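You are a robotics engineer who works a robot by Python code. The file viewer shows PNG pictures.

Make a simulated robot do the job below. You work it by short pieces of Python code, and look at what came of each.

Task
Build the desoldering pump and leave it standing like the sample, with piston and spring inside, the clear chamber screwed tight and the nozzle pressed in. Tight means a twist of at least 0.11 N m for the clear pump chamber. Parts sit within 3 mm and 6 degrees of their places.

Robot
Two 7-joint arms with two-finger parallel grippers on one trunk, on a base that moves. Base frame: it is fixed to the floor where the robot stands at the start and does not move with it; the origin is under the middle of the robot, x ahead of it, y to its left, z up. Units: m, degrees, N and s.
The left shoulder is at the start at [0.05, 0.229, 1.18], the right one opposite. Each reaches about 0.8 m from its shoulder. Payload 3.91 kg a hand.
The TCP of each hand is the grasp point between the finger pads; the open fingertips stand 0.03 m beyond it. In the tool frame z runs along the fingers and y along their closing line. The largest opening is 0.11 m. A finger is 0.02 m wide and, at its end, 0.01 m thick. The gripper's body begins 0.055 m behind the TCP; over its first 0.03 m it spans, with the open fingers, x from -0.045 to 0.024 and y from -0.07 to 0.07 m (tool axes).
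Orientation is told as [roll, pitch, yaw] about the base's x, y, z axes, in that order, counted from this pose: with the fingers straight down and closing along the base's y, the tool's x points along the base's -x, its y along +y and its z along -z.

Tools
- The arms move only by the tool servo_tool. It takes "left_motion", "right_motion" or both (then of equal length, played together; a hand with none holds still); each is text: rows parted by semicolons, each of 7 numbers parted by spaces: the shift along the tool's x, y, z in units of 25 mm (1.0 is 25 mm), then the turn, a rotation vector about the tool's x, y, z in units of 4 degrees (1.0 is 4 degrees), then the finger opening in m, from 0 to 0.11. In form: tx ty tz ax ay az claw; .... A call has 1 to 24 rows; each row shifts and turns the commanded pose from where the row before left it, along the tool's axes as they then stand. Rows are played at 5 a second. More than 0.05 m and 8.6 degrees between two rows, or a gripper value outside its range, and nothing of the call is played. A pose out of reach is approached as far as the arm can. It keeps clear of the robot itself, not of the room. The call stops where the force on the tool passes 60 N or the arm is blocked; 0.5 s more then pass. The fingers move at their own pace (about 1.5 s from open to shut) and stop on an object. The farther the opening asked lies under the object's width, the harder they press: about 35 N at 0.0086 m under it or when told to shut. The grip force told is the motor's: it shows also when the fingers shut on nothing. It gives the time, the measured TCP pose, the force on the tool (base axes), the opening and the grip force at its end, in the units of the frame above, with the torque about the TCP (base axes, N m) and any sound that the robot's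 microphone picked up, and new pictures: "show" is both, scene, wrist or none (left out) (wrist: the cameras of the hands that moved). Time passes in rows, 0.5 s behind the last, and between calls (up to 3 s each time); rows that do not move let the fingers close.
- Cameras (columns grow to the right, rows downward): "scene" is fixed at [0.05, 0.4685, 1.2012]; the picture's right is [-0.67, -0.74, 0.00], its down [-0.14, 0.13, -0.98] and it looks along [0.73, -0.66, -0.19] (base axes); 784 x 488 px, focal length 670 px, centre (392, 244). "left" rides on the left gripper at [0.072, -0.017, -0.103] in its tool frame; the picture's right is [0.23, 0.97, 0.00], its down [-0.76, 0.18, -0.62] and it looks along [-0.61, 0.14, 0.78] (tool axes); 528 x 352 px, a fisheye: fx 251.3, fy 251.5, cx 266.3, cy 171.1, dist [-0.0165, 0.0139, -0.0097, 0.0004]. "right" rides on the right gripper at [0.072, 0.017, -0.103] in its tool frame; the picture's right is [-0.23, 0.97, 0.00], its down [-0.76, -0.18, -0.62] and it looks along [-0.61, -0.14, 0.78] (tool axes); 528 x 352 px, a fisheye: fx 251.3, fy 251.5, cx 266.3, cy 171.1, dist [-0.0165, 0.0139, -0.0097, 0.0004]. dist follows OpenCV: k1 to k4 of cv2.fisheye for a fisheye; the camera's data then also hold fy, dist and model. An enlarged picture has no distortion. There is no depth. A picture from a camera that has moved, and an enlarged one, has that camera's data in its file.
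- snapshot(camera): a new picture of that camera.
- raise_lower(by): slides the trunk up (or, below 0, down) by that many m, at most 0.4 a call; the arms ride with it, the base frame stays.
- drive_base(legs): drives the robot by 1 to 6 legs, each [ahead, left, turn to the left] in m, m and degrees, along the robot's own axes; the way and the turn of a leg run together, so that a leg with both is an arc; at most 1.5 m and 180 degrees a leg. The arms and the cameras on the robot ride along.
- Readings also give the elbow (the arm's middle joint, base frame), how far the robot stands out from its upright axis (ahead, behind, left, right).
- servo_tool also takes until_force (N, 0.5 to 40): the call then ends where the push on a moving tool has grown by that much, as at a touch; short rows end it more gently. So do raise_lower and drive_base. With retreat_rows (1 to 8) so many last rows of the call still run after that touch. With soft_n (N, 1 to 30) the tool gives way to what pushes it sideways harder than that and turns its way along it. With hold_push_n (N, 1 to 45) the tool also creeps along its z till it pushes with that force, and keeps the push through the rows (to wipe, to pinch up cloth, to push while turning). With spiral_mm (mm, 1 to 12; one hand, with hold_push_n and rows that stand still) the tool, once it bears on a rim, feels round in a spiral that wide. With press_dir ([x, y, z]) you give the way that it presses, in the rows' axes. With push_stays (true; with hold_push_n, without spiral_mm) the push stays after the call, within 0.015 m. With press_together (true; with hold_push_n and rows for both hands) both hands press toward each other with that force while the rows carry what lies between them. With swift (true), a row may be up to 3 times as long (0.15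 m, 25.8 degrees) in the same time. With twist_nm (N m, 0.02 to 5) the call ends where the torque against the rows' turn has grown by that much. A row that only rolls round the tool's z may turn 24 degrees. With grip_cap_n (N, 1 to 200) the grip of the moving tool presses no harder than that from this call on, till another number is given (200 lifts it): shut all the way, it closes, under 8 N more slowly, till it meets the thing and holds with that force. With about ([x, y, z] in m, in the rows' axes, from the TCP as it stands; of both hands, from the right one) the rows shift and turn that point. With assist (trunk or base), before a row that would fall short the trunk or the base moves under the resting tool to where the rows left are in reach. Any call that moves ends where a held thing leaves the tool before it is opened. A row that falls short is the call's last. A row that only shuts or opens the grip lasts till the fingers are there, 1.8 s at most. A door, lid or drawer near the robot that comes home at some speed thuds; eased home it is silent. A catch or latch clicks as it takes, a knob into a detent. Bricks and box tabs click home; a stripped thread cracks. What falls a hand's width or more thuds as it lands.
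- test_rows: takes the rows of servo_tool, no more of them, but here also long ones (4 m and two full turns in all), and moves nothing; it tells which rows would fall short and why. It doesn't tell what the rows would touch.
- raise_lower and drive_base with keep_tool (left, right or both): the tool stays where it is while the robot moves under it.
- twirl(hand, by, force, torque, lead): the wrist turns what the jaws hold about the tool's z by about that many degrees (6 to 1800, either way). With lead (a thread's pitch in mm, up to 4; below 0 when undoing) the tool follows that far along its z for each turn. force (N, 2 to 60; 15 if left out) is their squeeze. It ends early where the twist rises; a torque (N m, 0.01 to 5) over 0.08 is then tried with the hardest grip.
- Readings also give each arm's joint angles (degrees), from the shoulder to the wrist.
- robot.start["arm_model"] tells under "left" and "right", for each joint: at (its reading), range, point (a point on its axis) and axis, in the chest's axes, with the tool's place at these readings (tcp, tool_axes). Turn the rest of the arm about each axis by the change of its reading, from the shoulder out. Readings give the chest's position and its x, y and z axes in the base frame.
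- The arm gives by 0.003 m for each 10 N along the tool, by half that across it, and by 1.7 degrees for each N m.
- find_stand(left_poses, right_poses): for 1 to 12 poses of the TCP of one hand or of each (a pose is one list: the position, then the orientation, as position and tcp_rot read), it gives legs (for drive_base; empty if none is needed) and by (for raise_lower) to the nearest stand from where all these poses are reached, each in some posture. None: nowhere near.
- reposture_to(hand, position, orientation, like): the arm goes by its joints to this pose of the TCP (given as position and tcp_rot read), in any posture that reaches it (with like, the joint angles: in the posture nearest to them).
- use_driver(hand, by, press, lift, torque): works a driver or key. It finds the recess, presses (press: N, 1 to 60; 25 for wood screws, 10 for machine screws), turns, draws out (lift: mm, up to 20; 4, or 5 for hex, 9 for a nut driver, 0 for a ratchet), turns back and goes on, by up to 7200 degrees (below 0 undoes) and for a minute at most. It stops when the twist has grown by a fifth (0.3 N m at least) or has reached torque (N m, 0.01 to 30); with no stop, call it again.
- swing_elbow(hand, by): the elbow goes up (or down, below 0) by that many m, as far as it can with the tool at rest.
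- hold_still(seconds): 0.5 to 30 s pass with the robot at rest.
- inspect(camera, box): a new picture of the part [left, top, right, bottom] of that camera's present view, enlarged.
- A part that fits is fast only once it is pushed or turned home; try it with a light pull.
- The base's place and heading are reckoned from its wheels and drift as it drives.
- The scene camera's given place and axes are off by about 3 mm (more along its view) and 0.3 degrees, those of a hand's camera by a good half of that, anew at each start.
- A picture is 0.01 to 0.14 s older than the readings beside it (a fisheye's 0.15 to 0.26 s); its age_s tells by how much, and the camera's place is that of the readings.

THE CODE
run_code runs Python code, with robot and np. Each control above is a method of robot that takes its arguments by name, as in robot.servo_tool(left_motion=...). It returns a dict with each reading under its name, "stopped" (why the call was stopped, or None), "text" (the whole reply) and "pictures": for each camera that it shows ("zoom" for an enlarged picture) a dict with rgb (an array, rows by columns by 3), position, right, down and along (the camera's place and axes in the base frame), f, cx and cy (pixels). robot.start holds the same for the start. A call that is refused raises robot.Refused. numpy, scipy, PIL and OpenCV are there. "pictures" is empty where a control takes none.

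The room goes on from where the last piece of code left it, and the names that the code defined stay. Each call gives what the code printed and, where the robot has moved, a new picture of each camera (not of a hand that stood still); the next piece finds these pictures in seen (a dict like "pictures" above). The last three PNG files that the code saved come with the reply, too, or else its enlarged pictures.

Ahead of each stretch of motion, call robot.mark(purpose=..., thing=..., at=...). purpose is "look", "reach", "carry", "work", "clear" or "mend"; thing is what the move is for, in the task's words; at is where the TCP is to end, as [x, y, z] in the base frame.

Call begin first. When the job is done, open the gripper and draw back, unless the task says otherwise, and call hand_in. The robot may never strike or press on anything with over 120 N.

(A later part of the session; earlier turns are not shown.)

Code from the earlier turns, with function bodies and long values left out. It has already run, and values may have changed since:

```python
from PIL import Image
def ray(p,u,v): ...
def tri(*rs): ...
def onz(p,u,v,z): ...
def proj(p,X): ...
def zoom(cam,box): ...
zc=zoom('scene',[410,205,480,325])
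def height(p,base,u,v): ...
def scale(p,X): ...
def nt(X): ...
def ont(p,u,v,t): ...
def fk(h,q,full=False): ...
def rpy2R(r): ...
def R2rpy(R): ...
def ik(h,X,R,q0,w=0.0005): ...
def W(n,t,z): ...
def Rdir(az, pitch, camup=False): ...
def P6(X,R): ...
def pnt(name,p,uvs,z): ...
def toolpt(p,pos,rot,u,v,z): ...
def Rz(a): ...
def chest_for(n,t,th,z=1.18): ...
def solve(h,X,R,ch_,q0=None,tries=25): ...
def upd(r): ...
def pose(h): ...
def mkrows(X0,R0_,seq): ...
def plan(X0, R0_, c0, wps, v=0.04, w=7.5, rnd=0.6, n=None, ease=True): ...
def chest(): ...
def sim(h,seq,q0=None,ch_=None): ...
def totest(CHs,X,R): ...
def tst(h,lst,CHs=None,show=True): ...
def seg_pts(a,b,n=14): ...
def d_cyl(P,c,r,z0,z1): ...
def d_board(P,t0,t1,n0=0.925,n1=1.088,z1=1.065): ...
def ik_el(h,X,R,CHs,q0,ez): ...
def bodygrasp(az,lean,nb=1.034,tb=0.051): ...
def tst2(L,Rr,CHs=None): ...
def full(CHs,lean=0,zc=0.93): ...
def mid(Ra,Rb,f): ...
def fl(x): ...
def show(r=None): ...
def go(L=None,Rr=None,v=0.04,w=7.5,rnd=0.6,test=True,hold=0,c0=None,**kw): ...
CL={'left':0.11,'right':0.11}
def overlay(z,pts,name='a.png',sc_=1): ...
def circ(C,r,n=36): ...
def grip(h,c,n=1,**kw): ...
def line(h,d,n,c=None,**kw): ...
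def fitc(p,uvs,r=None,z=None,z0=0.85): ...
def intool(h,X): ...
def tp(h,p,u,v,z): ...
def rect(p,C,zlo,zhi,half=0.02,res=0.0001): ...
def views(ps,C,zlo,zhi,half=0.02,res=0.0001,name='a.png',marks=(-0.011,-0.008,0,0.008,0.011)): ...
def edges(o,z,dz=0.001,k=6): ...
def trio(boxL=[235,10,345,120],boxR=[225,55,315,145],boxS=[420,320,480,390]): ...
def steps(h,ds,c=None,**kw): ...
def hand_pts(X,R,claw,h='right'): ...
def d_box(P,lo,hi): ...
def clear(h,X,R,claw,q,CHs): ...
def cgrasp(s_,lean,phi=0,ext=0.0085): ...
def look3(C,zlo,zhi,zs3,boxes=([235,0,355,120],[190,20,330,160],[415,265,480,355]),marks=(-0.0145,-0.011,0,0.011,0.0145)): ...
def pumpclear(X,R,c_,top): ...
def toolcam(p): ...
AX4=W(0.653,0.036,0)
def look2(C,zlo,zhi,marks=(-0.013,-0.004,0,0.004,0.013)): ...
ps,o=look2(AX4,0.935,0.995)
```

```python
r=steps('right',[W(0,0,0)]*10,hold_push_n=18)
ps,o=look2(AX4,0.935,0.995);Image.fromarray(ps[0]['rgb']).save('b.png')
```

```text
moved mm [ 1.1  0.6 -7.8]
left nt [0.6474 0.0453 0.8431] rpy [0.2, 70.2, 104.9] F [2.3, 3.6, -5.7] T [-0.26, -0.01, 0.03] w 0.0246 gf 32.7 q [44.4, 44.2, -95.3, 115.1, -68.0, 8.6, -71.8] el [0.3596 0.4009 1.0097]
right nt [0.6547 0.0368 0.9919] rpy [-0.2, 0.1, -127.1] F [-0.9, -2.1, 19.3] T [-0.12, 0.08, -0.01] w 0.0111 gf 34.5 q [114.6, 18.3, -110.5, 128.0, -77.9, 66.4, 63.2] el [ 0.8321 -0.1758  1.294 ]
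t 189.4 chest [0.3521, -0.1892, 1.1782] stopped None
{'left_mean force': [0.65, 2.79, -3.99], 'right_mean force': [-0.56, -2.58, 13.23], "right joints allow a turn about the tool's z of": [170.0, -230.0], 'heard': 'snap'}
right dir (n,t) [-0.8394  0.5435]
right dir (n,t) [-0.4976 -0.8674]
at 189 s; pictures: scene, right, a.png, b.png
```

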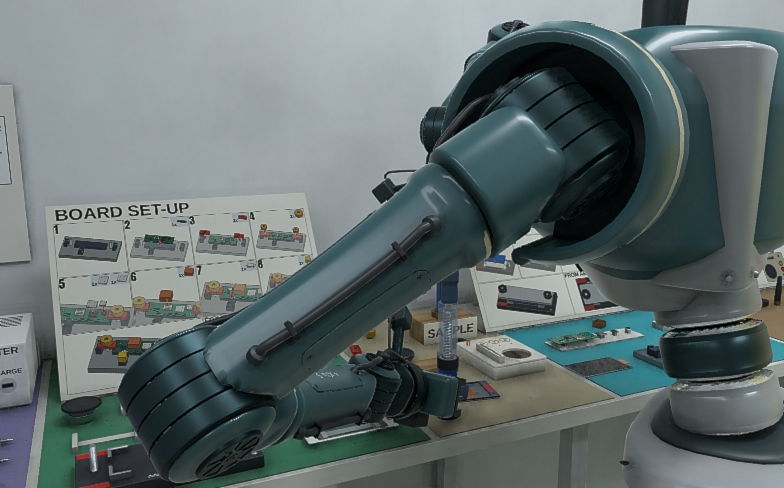

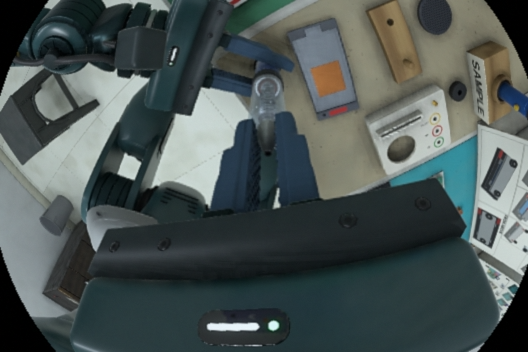

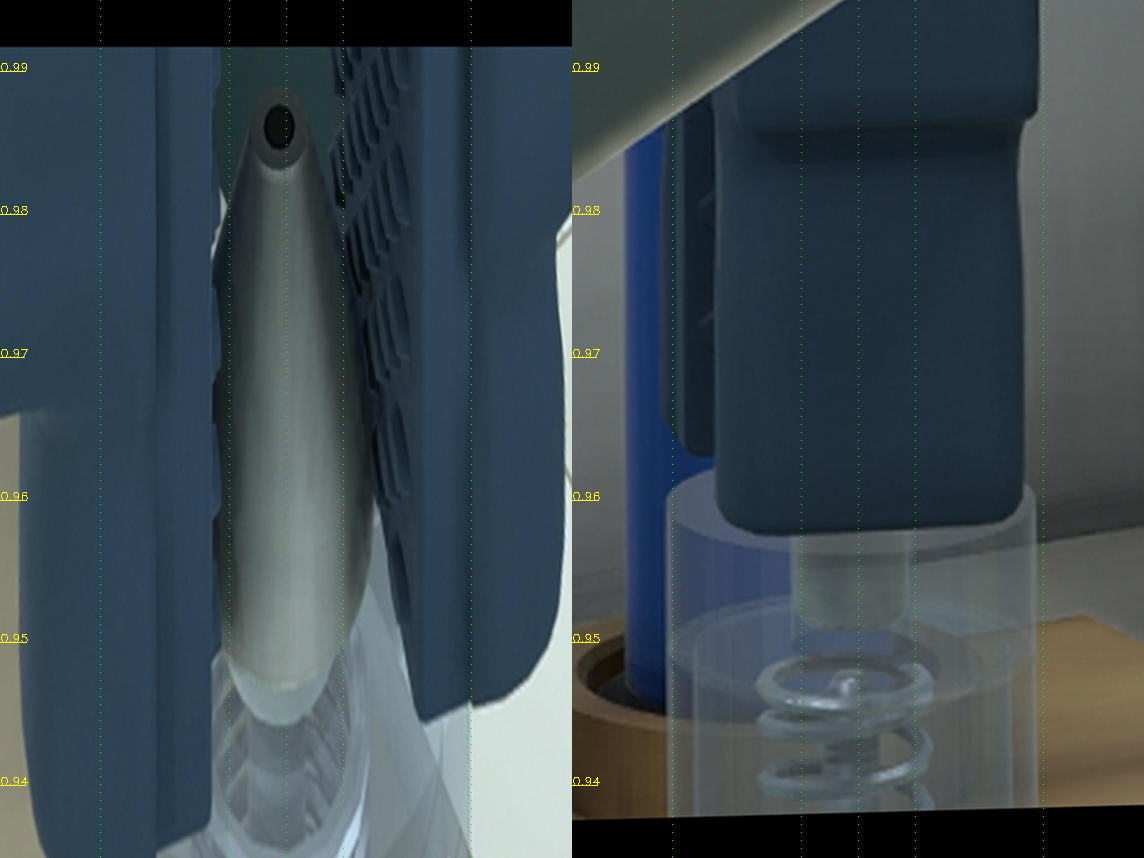

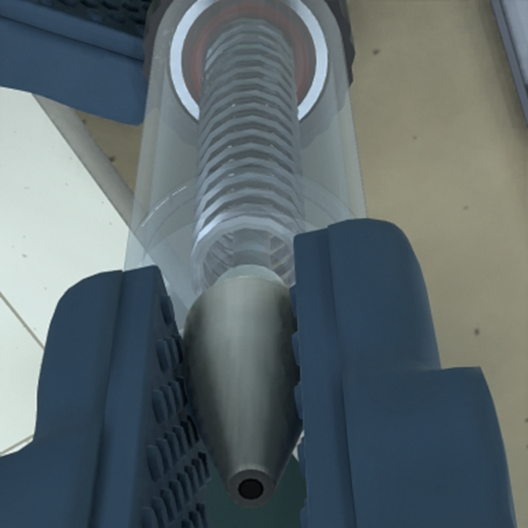

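```python
r=upd(robot.hold_still(seconds=0.5));show(r)
```

```text
left nt [0.6474 0.0453 0.8431] rpy [0.2, 70.2, 105.0] F [1.1, 2.7, -4.7] T [-0.26, -0.02, -0.01] w 0.0246 gf 31.9 q [44.4, 44.2, -95.3, 115.1, -68.0, 8.6, -71.7] el [0.3601 0.4022 1.008 ]
right nt [0.6547 0.0368 0.9919] rpy [-0.2, 0.1, -127.1] F [-0.3, -2.4, 18.5] T [-0.14, 0.0, 0.01] w 0.0111 gf 35.4 q [114.6, 18.3, -110.5, 127.9, -77.9, 66.5, 63.2] el [ 0.8321 -0.1758  1.294 ]
t 190.0 chest [0.3521, -0.1892, 1.1781] stopped None
{'left_mean force': [1.18, 3.06, -5.0], 'right_mean force': [-0.98, -2.94, 18.97]}
at 190 s; pictures: scene
```

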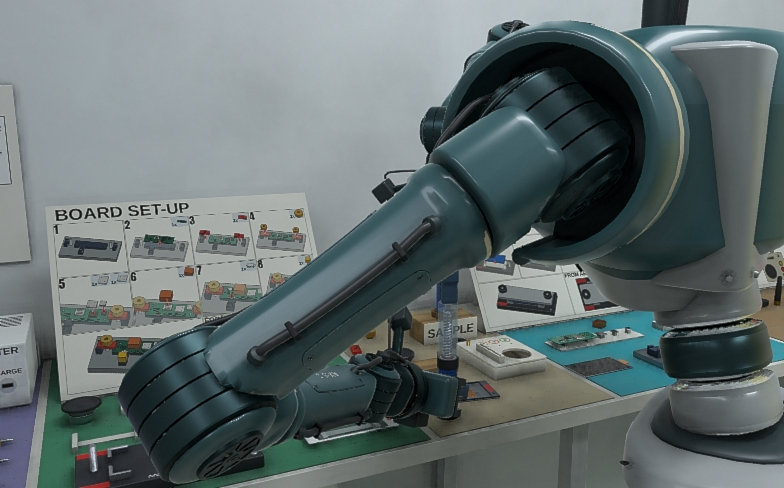

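```python
robot.mark(purpose='work',thing='nozzle',at=fl(pose('right')[0]+[0,0,0.001]))
r=steps('right',[W(0,-0.0003,0.002),W(0,0,0),W(0,0,0)])
for i in range(3):
    fz=r['right_mean force'][2]
    if fz<-2: break
    up=min((fz+3)*0.0003,0.006)+0.0002
    r=steps('right',[W(0,0,up),W(0,0,0),W(0,0,0)])
ps,o=look2(AX4,0.935,0.995)
```

```text
moved mm [-1.1 -0.2 -0.6]
left nt [0.6474 0.045  0.8432] rpy [-0.1, 70.2, 104.5] F [0.1, 1.6, -3.0] T [-0.05, -0.04, 0.01] w 0.0246 gf 32.7 q [45.2, 44.1, -96.2, 115.2, -68.4, 8.1, -71.2] el [0.3636 0.4043 1.0106]
right nt [0.6537 0.0366 0.9913] rpy [-0.2, 0.2, -127.1] F [-1.6, -0.6, 13.3] T [-0.05, 0.03, -0.01] w 0.0111 gf 34.9 q [114.6, 18.4, -110.4, 128.2, -78.1, 66.4, 63.4] el [ 0.8314 -0.1809  1.295 ]
t 190.6 chest [0.3523, -0.189, 1.1781] stopped None
{'left_mean force': [0.44, 1.56, -3.78], 'right_mean force': [-0.17, -1.3, 12.89], "right joints allow a turn about the tool's z of": [170.0, -230.0]}
moved mm [-0.2  0.2  0.2]
left nt [0.6474 0.0448 0.8437] rpy [-0.2, 70.2, 104.4] F [-1.2, 1.4, -1.8] T [-0.1, -0.09, 0.02] w 0.0246 gf 31.7 q [45.5, 44.1, -96.4, 115.4, -68.4, 8.0, -71.0] el [0.3636 0.4041 1.01  ]
right nt [0.6535 0.0368 0.9915] rpy [-0.2, 0.0, -127.1] F [-0.1, -1.9, 1.9] T [-0.07, -0.04, -0.01] w 0.0111 gf 34.8 q [114.7, 18.4, -110.3, 128.1, -77.8, 66.6, 63.2] el [ 0.829  -0.179   1.2965]
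t 191.3 chest [0.3546, -0.1889, 1.1789] stopped None
{'left_mean force': [-0.24, 0.85, -2.54], 'right_mean force': [0.25, -1.13, 2.03], "right joints allow a turn about the tool's z of": [170.0, -230.0]}
moved mm [ 1.1 -1.1  0.8]
left nt [0.6487 0.0444 0.8435] rpy [-0.3, 70.2, 104.3] F [-0.8, 1.0, 0.1] T [-0.08, -0.04, 0.0] w 0.0246 gf 32.1 q [45.7, 44.1, -96.6, 115.4, -68.5, 7.9, -70.8] el [0.3639 0.4049 1.0112]
right nt [0.6546 0.0356 0.9923] rpy [-0.2, 0.0, -127.0] F [0.4, -0.7, -1.6] T [0.0, -0.04, 0.01] w 0.0111 gf 35.0 q [114.7, 18.4, -110.2, 128.2, -77.7, 66.7, 63.1] el [ 0.829 -0.177  1.297]
t 192.0 chest [0.3547, -0.1889, 1.179] stopped None
{'left_mean force': [-0.3, 0.36, 0.66], 'right_mean force': [0.13, -0.4, -1.88], "right joints allow a turn about the tool's z of": [170.0, -230.0]}
moved mm [-0.   0.1 -0.1]
left nt [0.6488 0.0446 0.8434] rpy [-0.3, 70.1, 104.3] F [-0.5, -0.5, 2.3] T [-0.08, -0.05, -0.02] w 0.0246 gf 32.6 q [45.9, 44.1, -96.8, 115.4, -68.6, 7.8, -70.7] el [0.364  0.406  1.0125]
right nt [0.6546 0.0357 0.9922] rpy [-0.2, 0.1, -127.0] F [0.2, 0.6, -3.2] T [-0.02, -0.03, 0.01] w 0.0111 gf 34.7 q [114.7, 18.5, -110.2, 128.2, -77.8, 66.6, 63.1] el [ 0.829 -0.177  1.297]
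t 192.7 chest [0.3547, -0.1889, 1.179] stopped None
{'left_mean force': [-0.24, 0.0, 2.6], 'right_mean force': [0.53, 0.17, -3.67], "right joints allow a turn about the tool's z of": [170.0, -230.0]}
right dir (n,t) [-0.8413  0.5406]
right dir (n,t) [-0.4976 -0.8674]
at 193 s; pictures: scene, a.png
```

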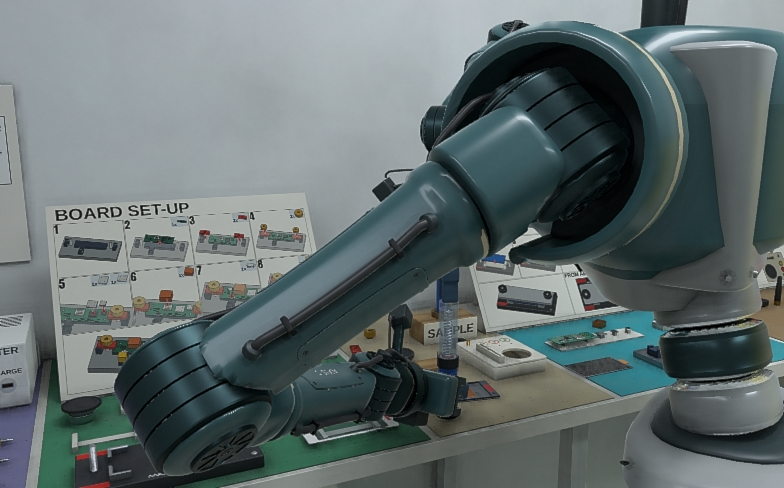

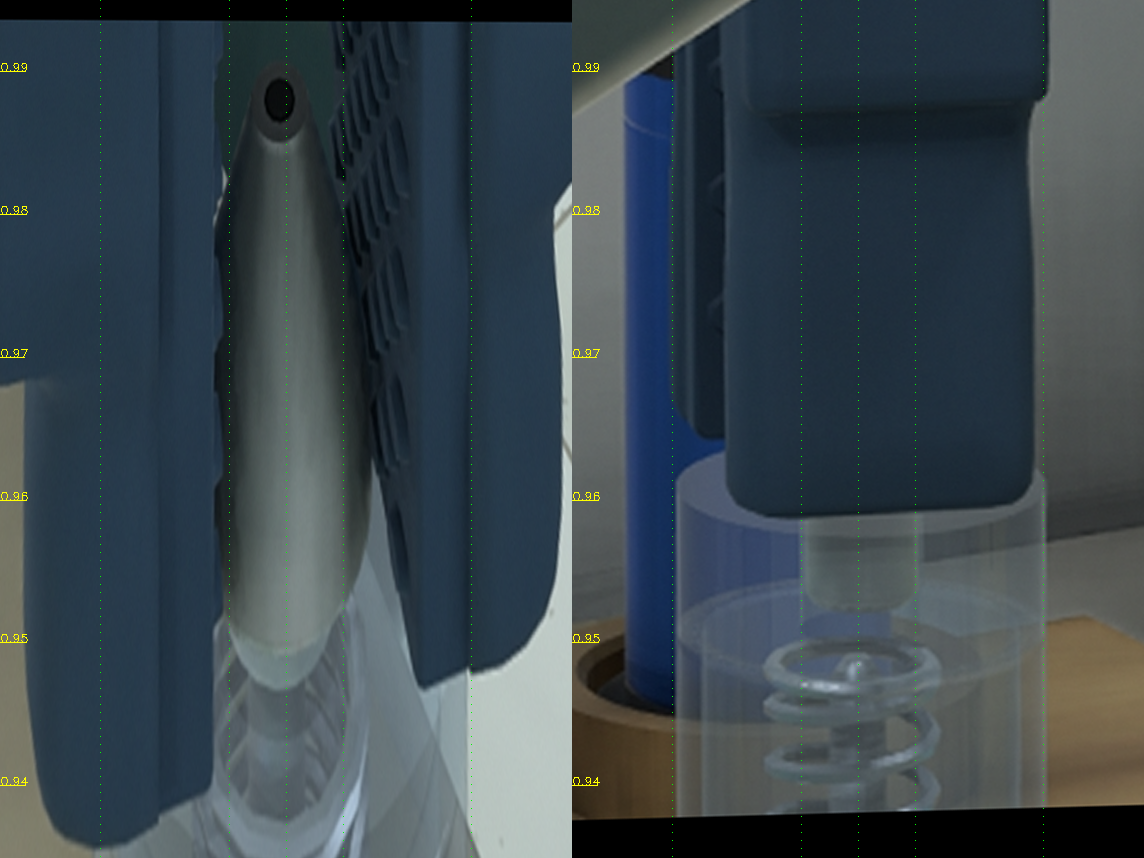

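```python
Xr,Rr_=pose('right')
Xe=W(0.74,-0.14,1.07)
robot.mark(purpose='clear',thing='nozzle',at=fl(Xe))
r=grip('right',0.04,1,grip_cap_n=200)
Xr,Rr_=pose('right')
r=go(None,[(Xr+[0,0,0.05],Rr_,0.05,0.6),(Xe,Rr_,0.07)],v=0.035,rnd=0.5,hold=1)
Sf=zoom('scene',[410,265,490,400]);Lf=zoom('left',[215,40,335,215])
o=views([Sf,zc],AX4,0.86,1.0,half=0.02,res=0.00015,marks=(0,))
sa=rect(zc,W(0.9475,-0.1218,0),0.899,1.039,0.02,0.00015)[0]
Image.fromarray(np.hstack([o[0][0],sa[:len(o[0][0])]])).save('a.png');Image.fromarray(Lf['rgb']).save('b.png')
```

```text
left nt [0.6474 0.045  0.8424] rpy [0.0, 69.9, 104.5] F [-0.1, 0.6, -0.3] T [0.01, 0.0, 0.02] w 0.0246 gf 31.9 q [45.9, 44.1, -96.9, 115.3, -68.6, 7.8, -70.6] el [0.364  0.406  1.0125]
right nt [0.6538 0.0363 0.9935] rpy [-0.2, 0.1, -127.0] F [0.2, -0.3, 0.3] T [0.0, 0.01, 0.0] w 0.0402 gf 0.1 q [114.8, 18.5, -110.1, 128.2, -77.6, 66.7, 63.1] el [ 0.8286 -0.1793  1.3013]
t 193.5 chest [0.3546, -0.1889, 1.179] stopped None
{'left_mean force': [-0.35, -0.05, 1.09], 'right_mean force': [0.12, -0.01, -1.11], "right joints allow a turn about the tool's z of": [170.0, -230.0]}
right rows 11 err mm [-0.6 -1.4 -0.9] deg 0.25
left nt [0.6475 0.0447 0.8424] rpy [0.1, 69.9, 104.5] F [-1.0, 0.3, -0.1] T [-0.01, 0.0, -0.01] w 0.0246 gf 32.7 q [44.9, 44.0, -96.1, 114.9, -68.3, 8.3, -71.4] el [0.3638 0.4032 1.0105]
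right nt [ 0.7399 -0.1415  1.0691] rpy [-0.4, 0.2, -126.9] F [-0.1, 0.4, 0.1] T [0.02, -0.03, 0.01] w 0.0698 gf 0.0 q [127.2, 69.2, -108.5, 143.1, -69.0, 89.4, 31.8] el [ 0.7883 -0.4403  1.2529]
t 196.3 chest [0.3526, -0.1888, 1.1815] stopped None
{"right joints allow a turn about the tool's z of": [140.0, -200.0]}
right dir (n,t) [-0.4976 -0.8674]
right dir (n,t) [-0.4976 -0.8674]
at 196 s; pictures: scene, right, a.png, b.png
```

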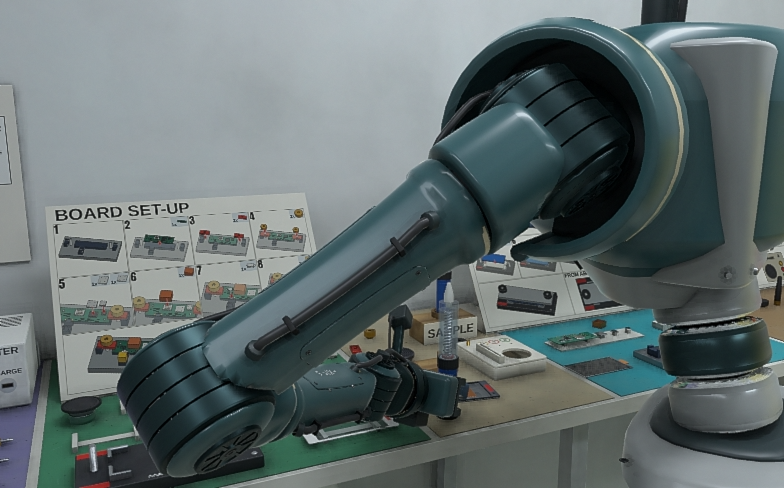

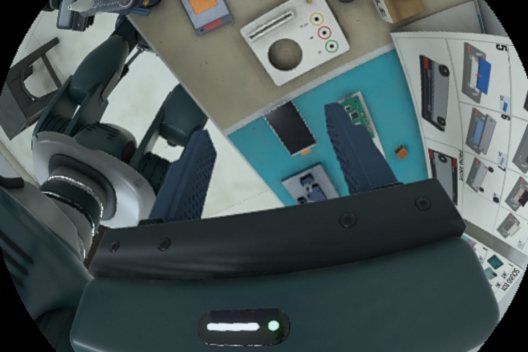

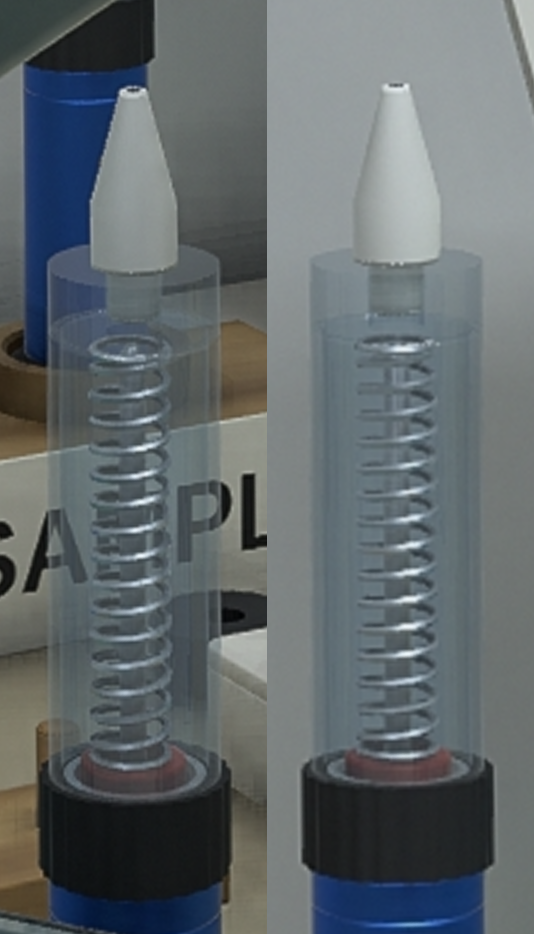

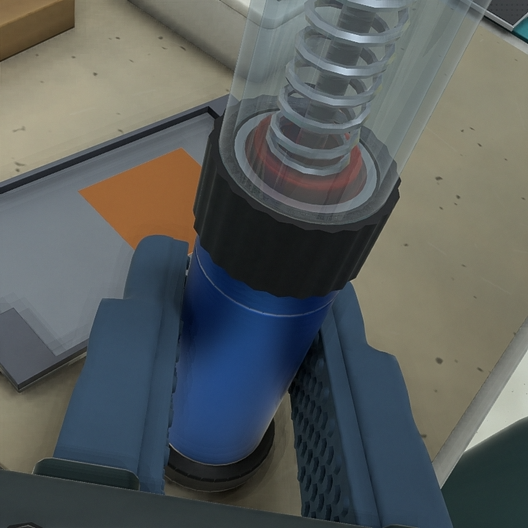

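```python
Xl,Rl=pose('left')
Xe=Xl-Rl[:,2]*0.10+[0,0,0.03]
robot.mark(purpose='clear',thing='desoldering pump',at=fl(Xe))
r=upd(robot.servo_tool(left_motion='0 0 0 0 0 0 0.03; 0 0 0 0 0 0 0.055'));CL['left']=0.055
Xl,Rl=pose('left')
r=go([(Xl-Rl[:,2]*0.05,Rl,0.06,0.6),(Xe,Rl,0.07)],None,v=0.025,rnd=0.5,hold=1)
```

```text
left rows 9 err mm [-0.9 -1.8  2.4] deg 0.32
left nt [0.5981 0.1229 0.9092] rpy [0.0, 69.6, 104.6] F [0.1, -0.4, -0.5] T [-0.02, -0.03, 0.01] w 0.0701 gf 0.2 q [38.9, 65.3, -80.5, 128.0, -56.6, 21.4, -80.5] el [0.2626 0.4317 1.0669]
right nt [ 0.7399 -0.1414  1.0692] rpy [-0.4, 0.2, -126.9] F [-0.3, 0.2, -0.9] T [0.02, -0.01, 0.03] w 0.0698 gf 0.1 q [127.2, 69.2, -108.6, 143.1, -69.0, 89.4, 31.9] el [ 0.7883 -0.4403  1.2529]
t 199.9 chest [0.3526, -0.1888, 1.1815] stopped None
{"left joints allow a turn about the tool's z of": [100.0, -350.0]}
at 200 s; pictures: scene, left
```

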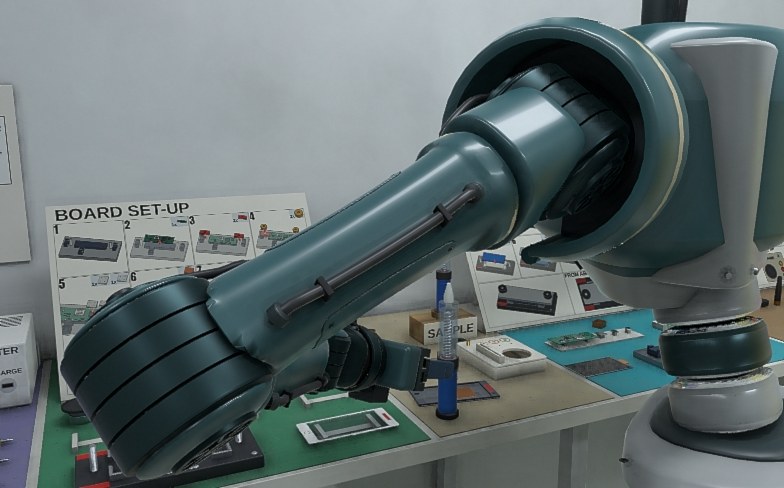

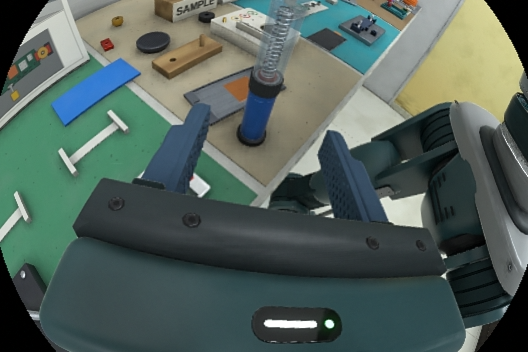

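```python
Sf=zoom('scene',[400,270,500,430]);Sg=zoom('scene',[310,270,640,450]);Lf=zoom('left',[180,0,380,160])
o=views([Sf],AX4,0.79,1.0,half=0.025,res=0.00022,marks=(-0.013,0.013),name='a.png')
Image.fromarray(Sg['rgb']).save('b.png');Image.fromarray(Lf['rgb']).save('c.png')
```

```text
right dir (n,t) [-0.4976 -0.8674]
at 200 s; pictures: a.png, b.png, c.png
```

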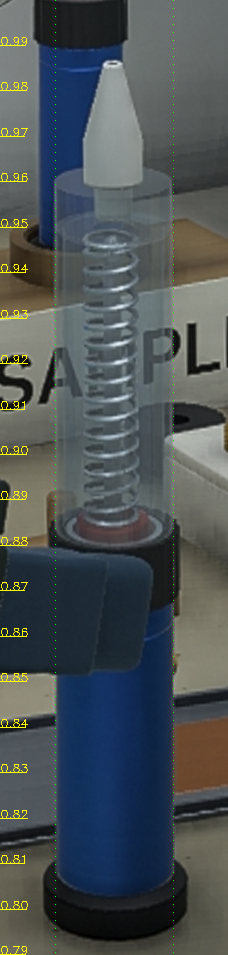

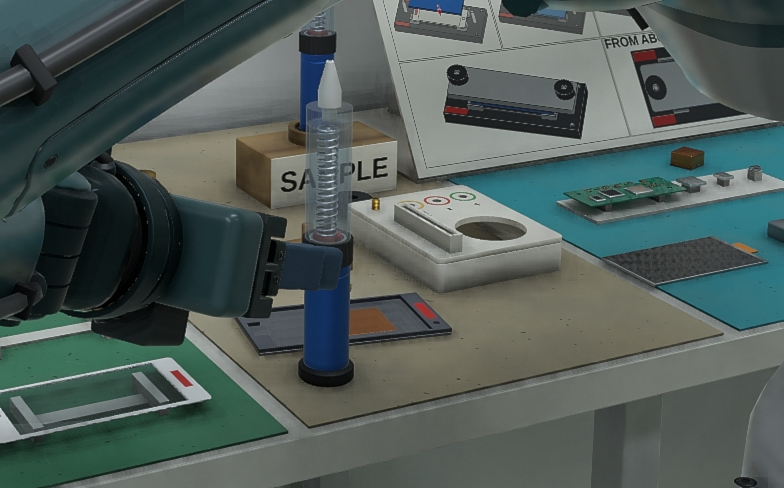

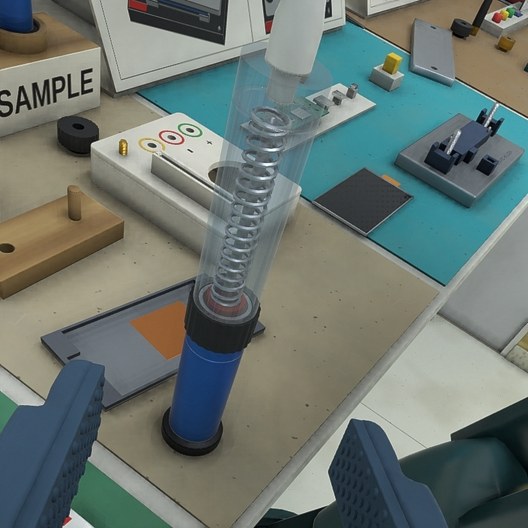

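Request:
hand_in()

```text
Handed in.
```

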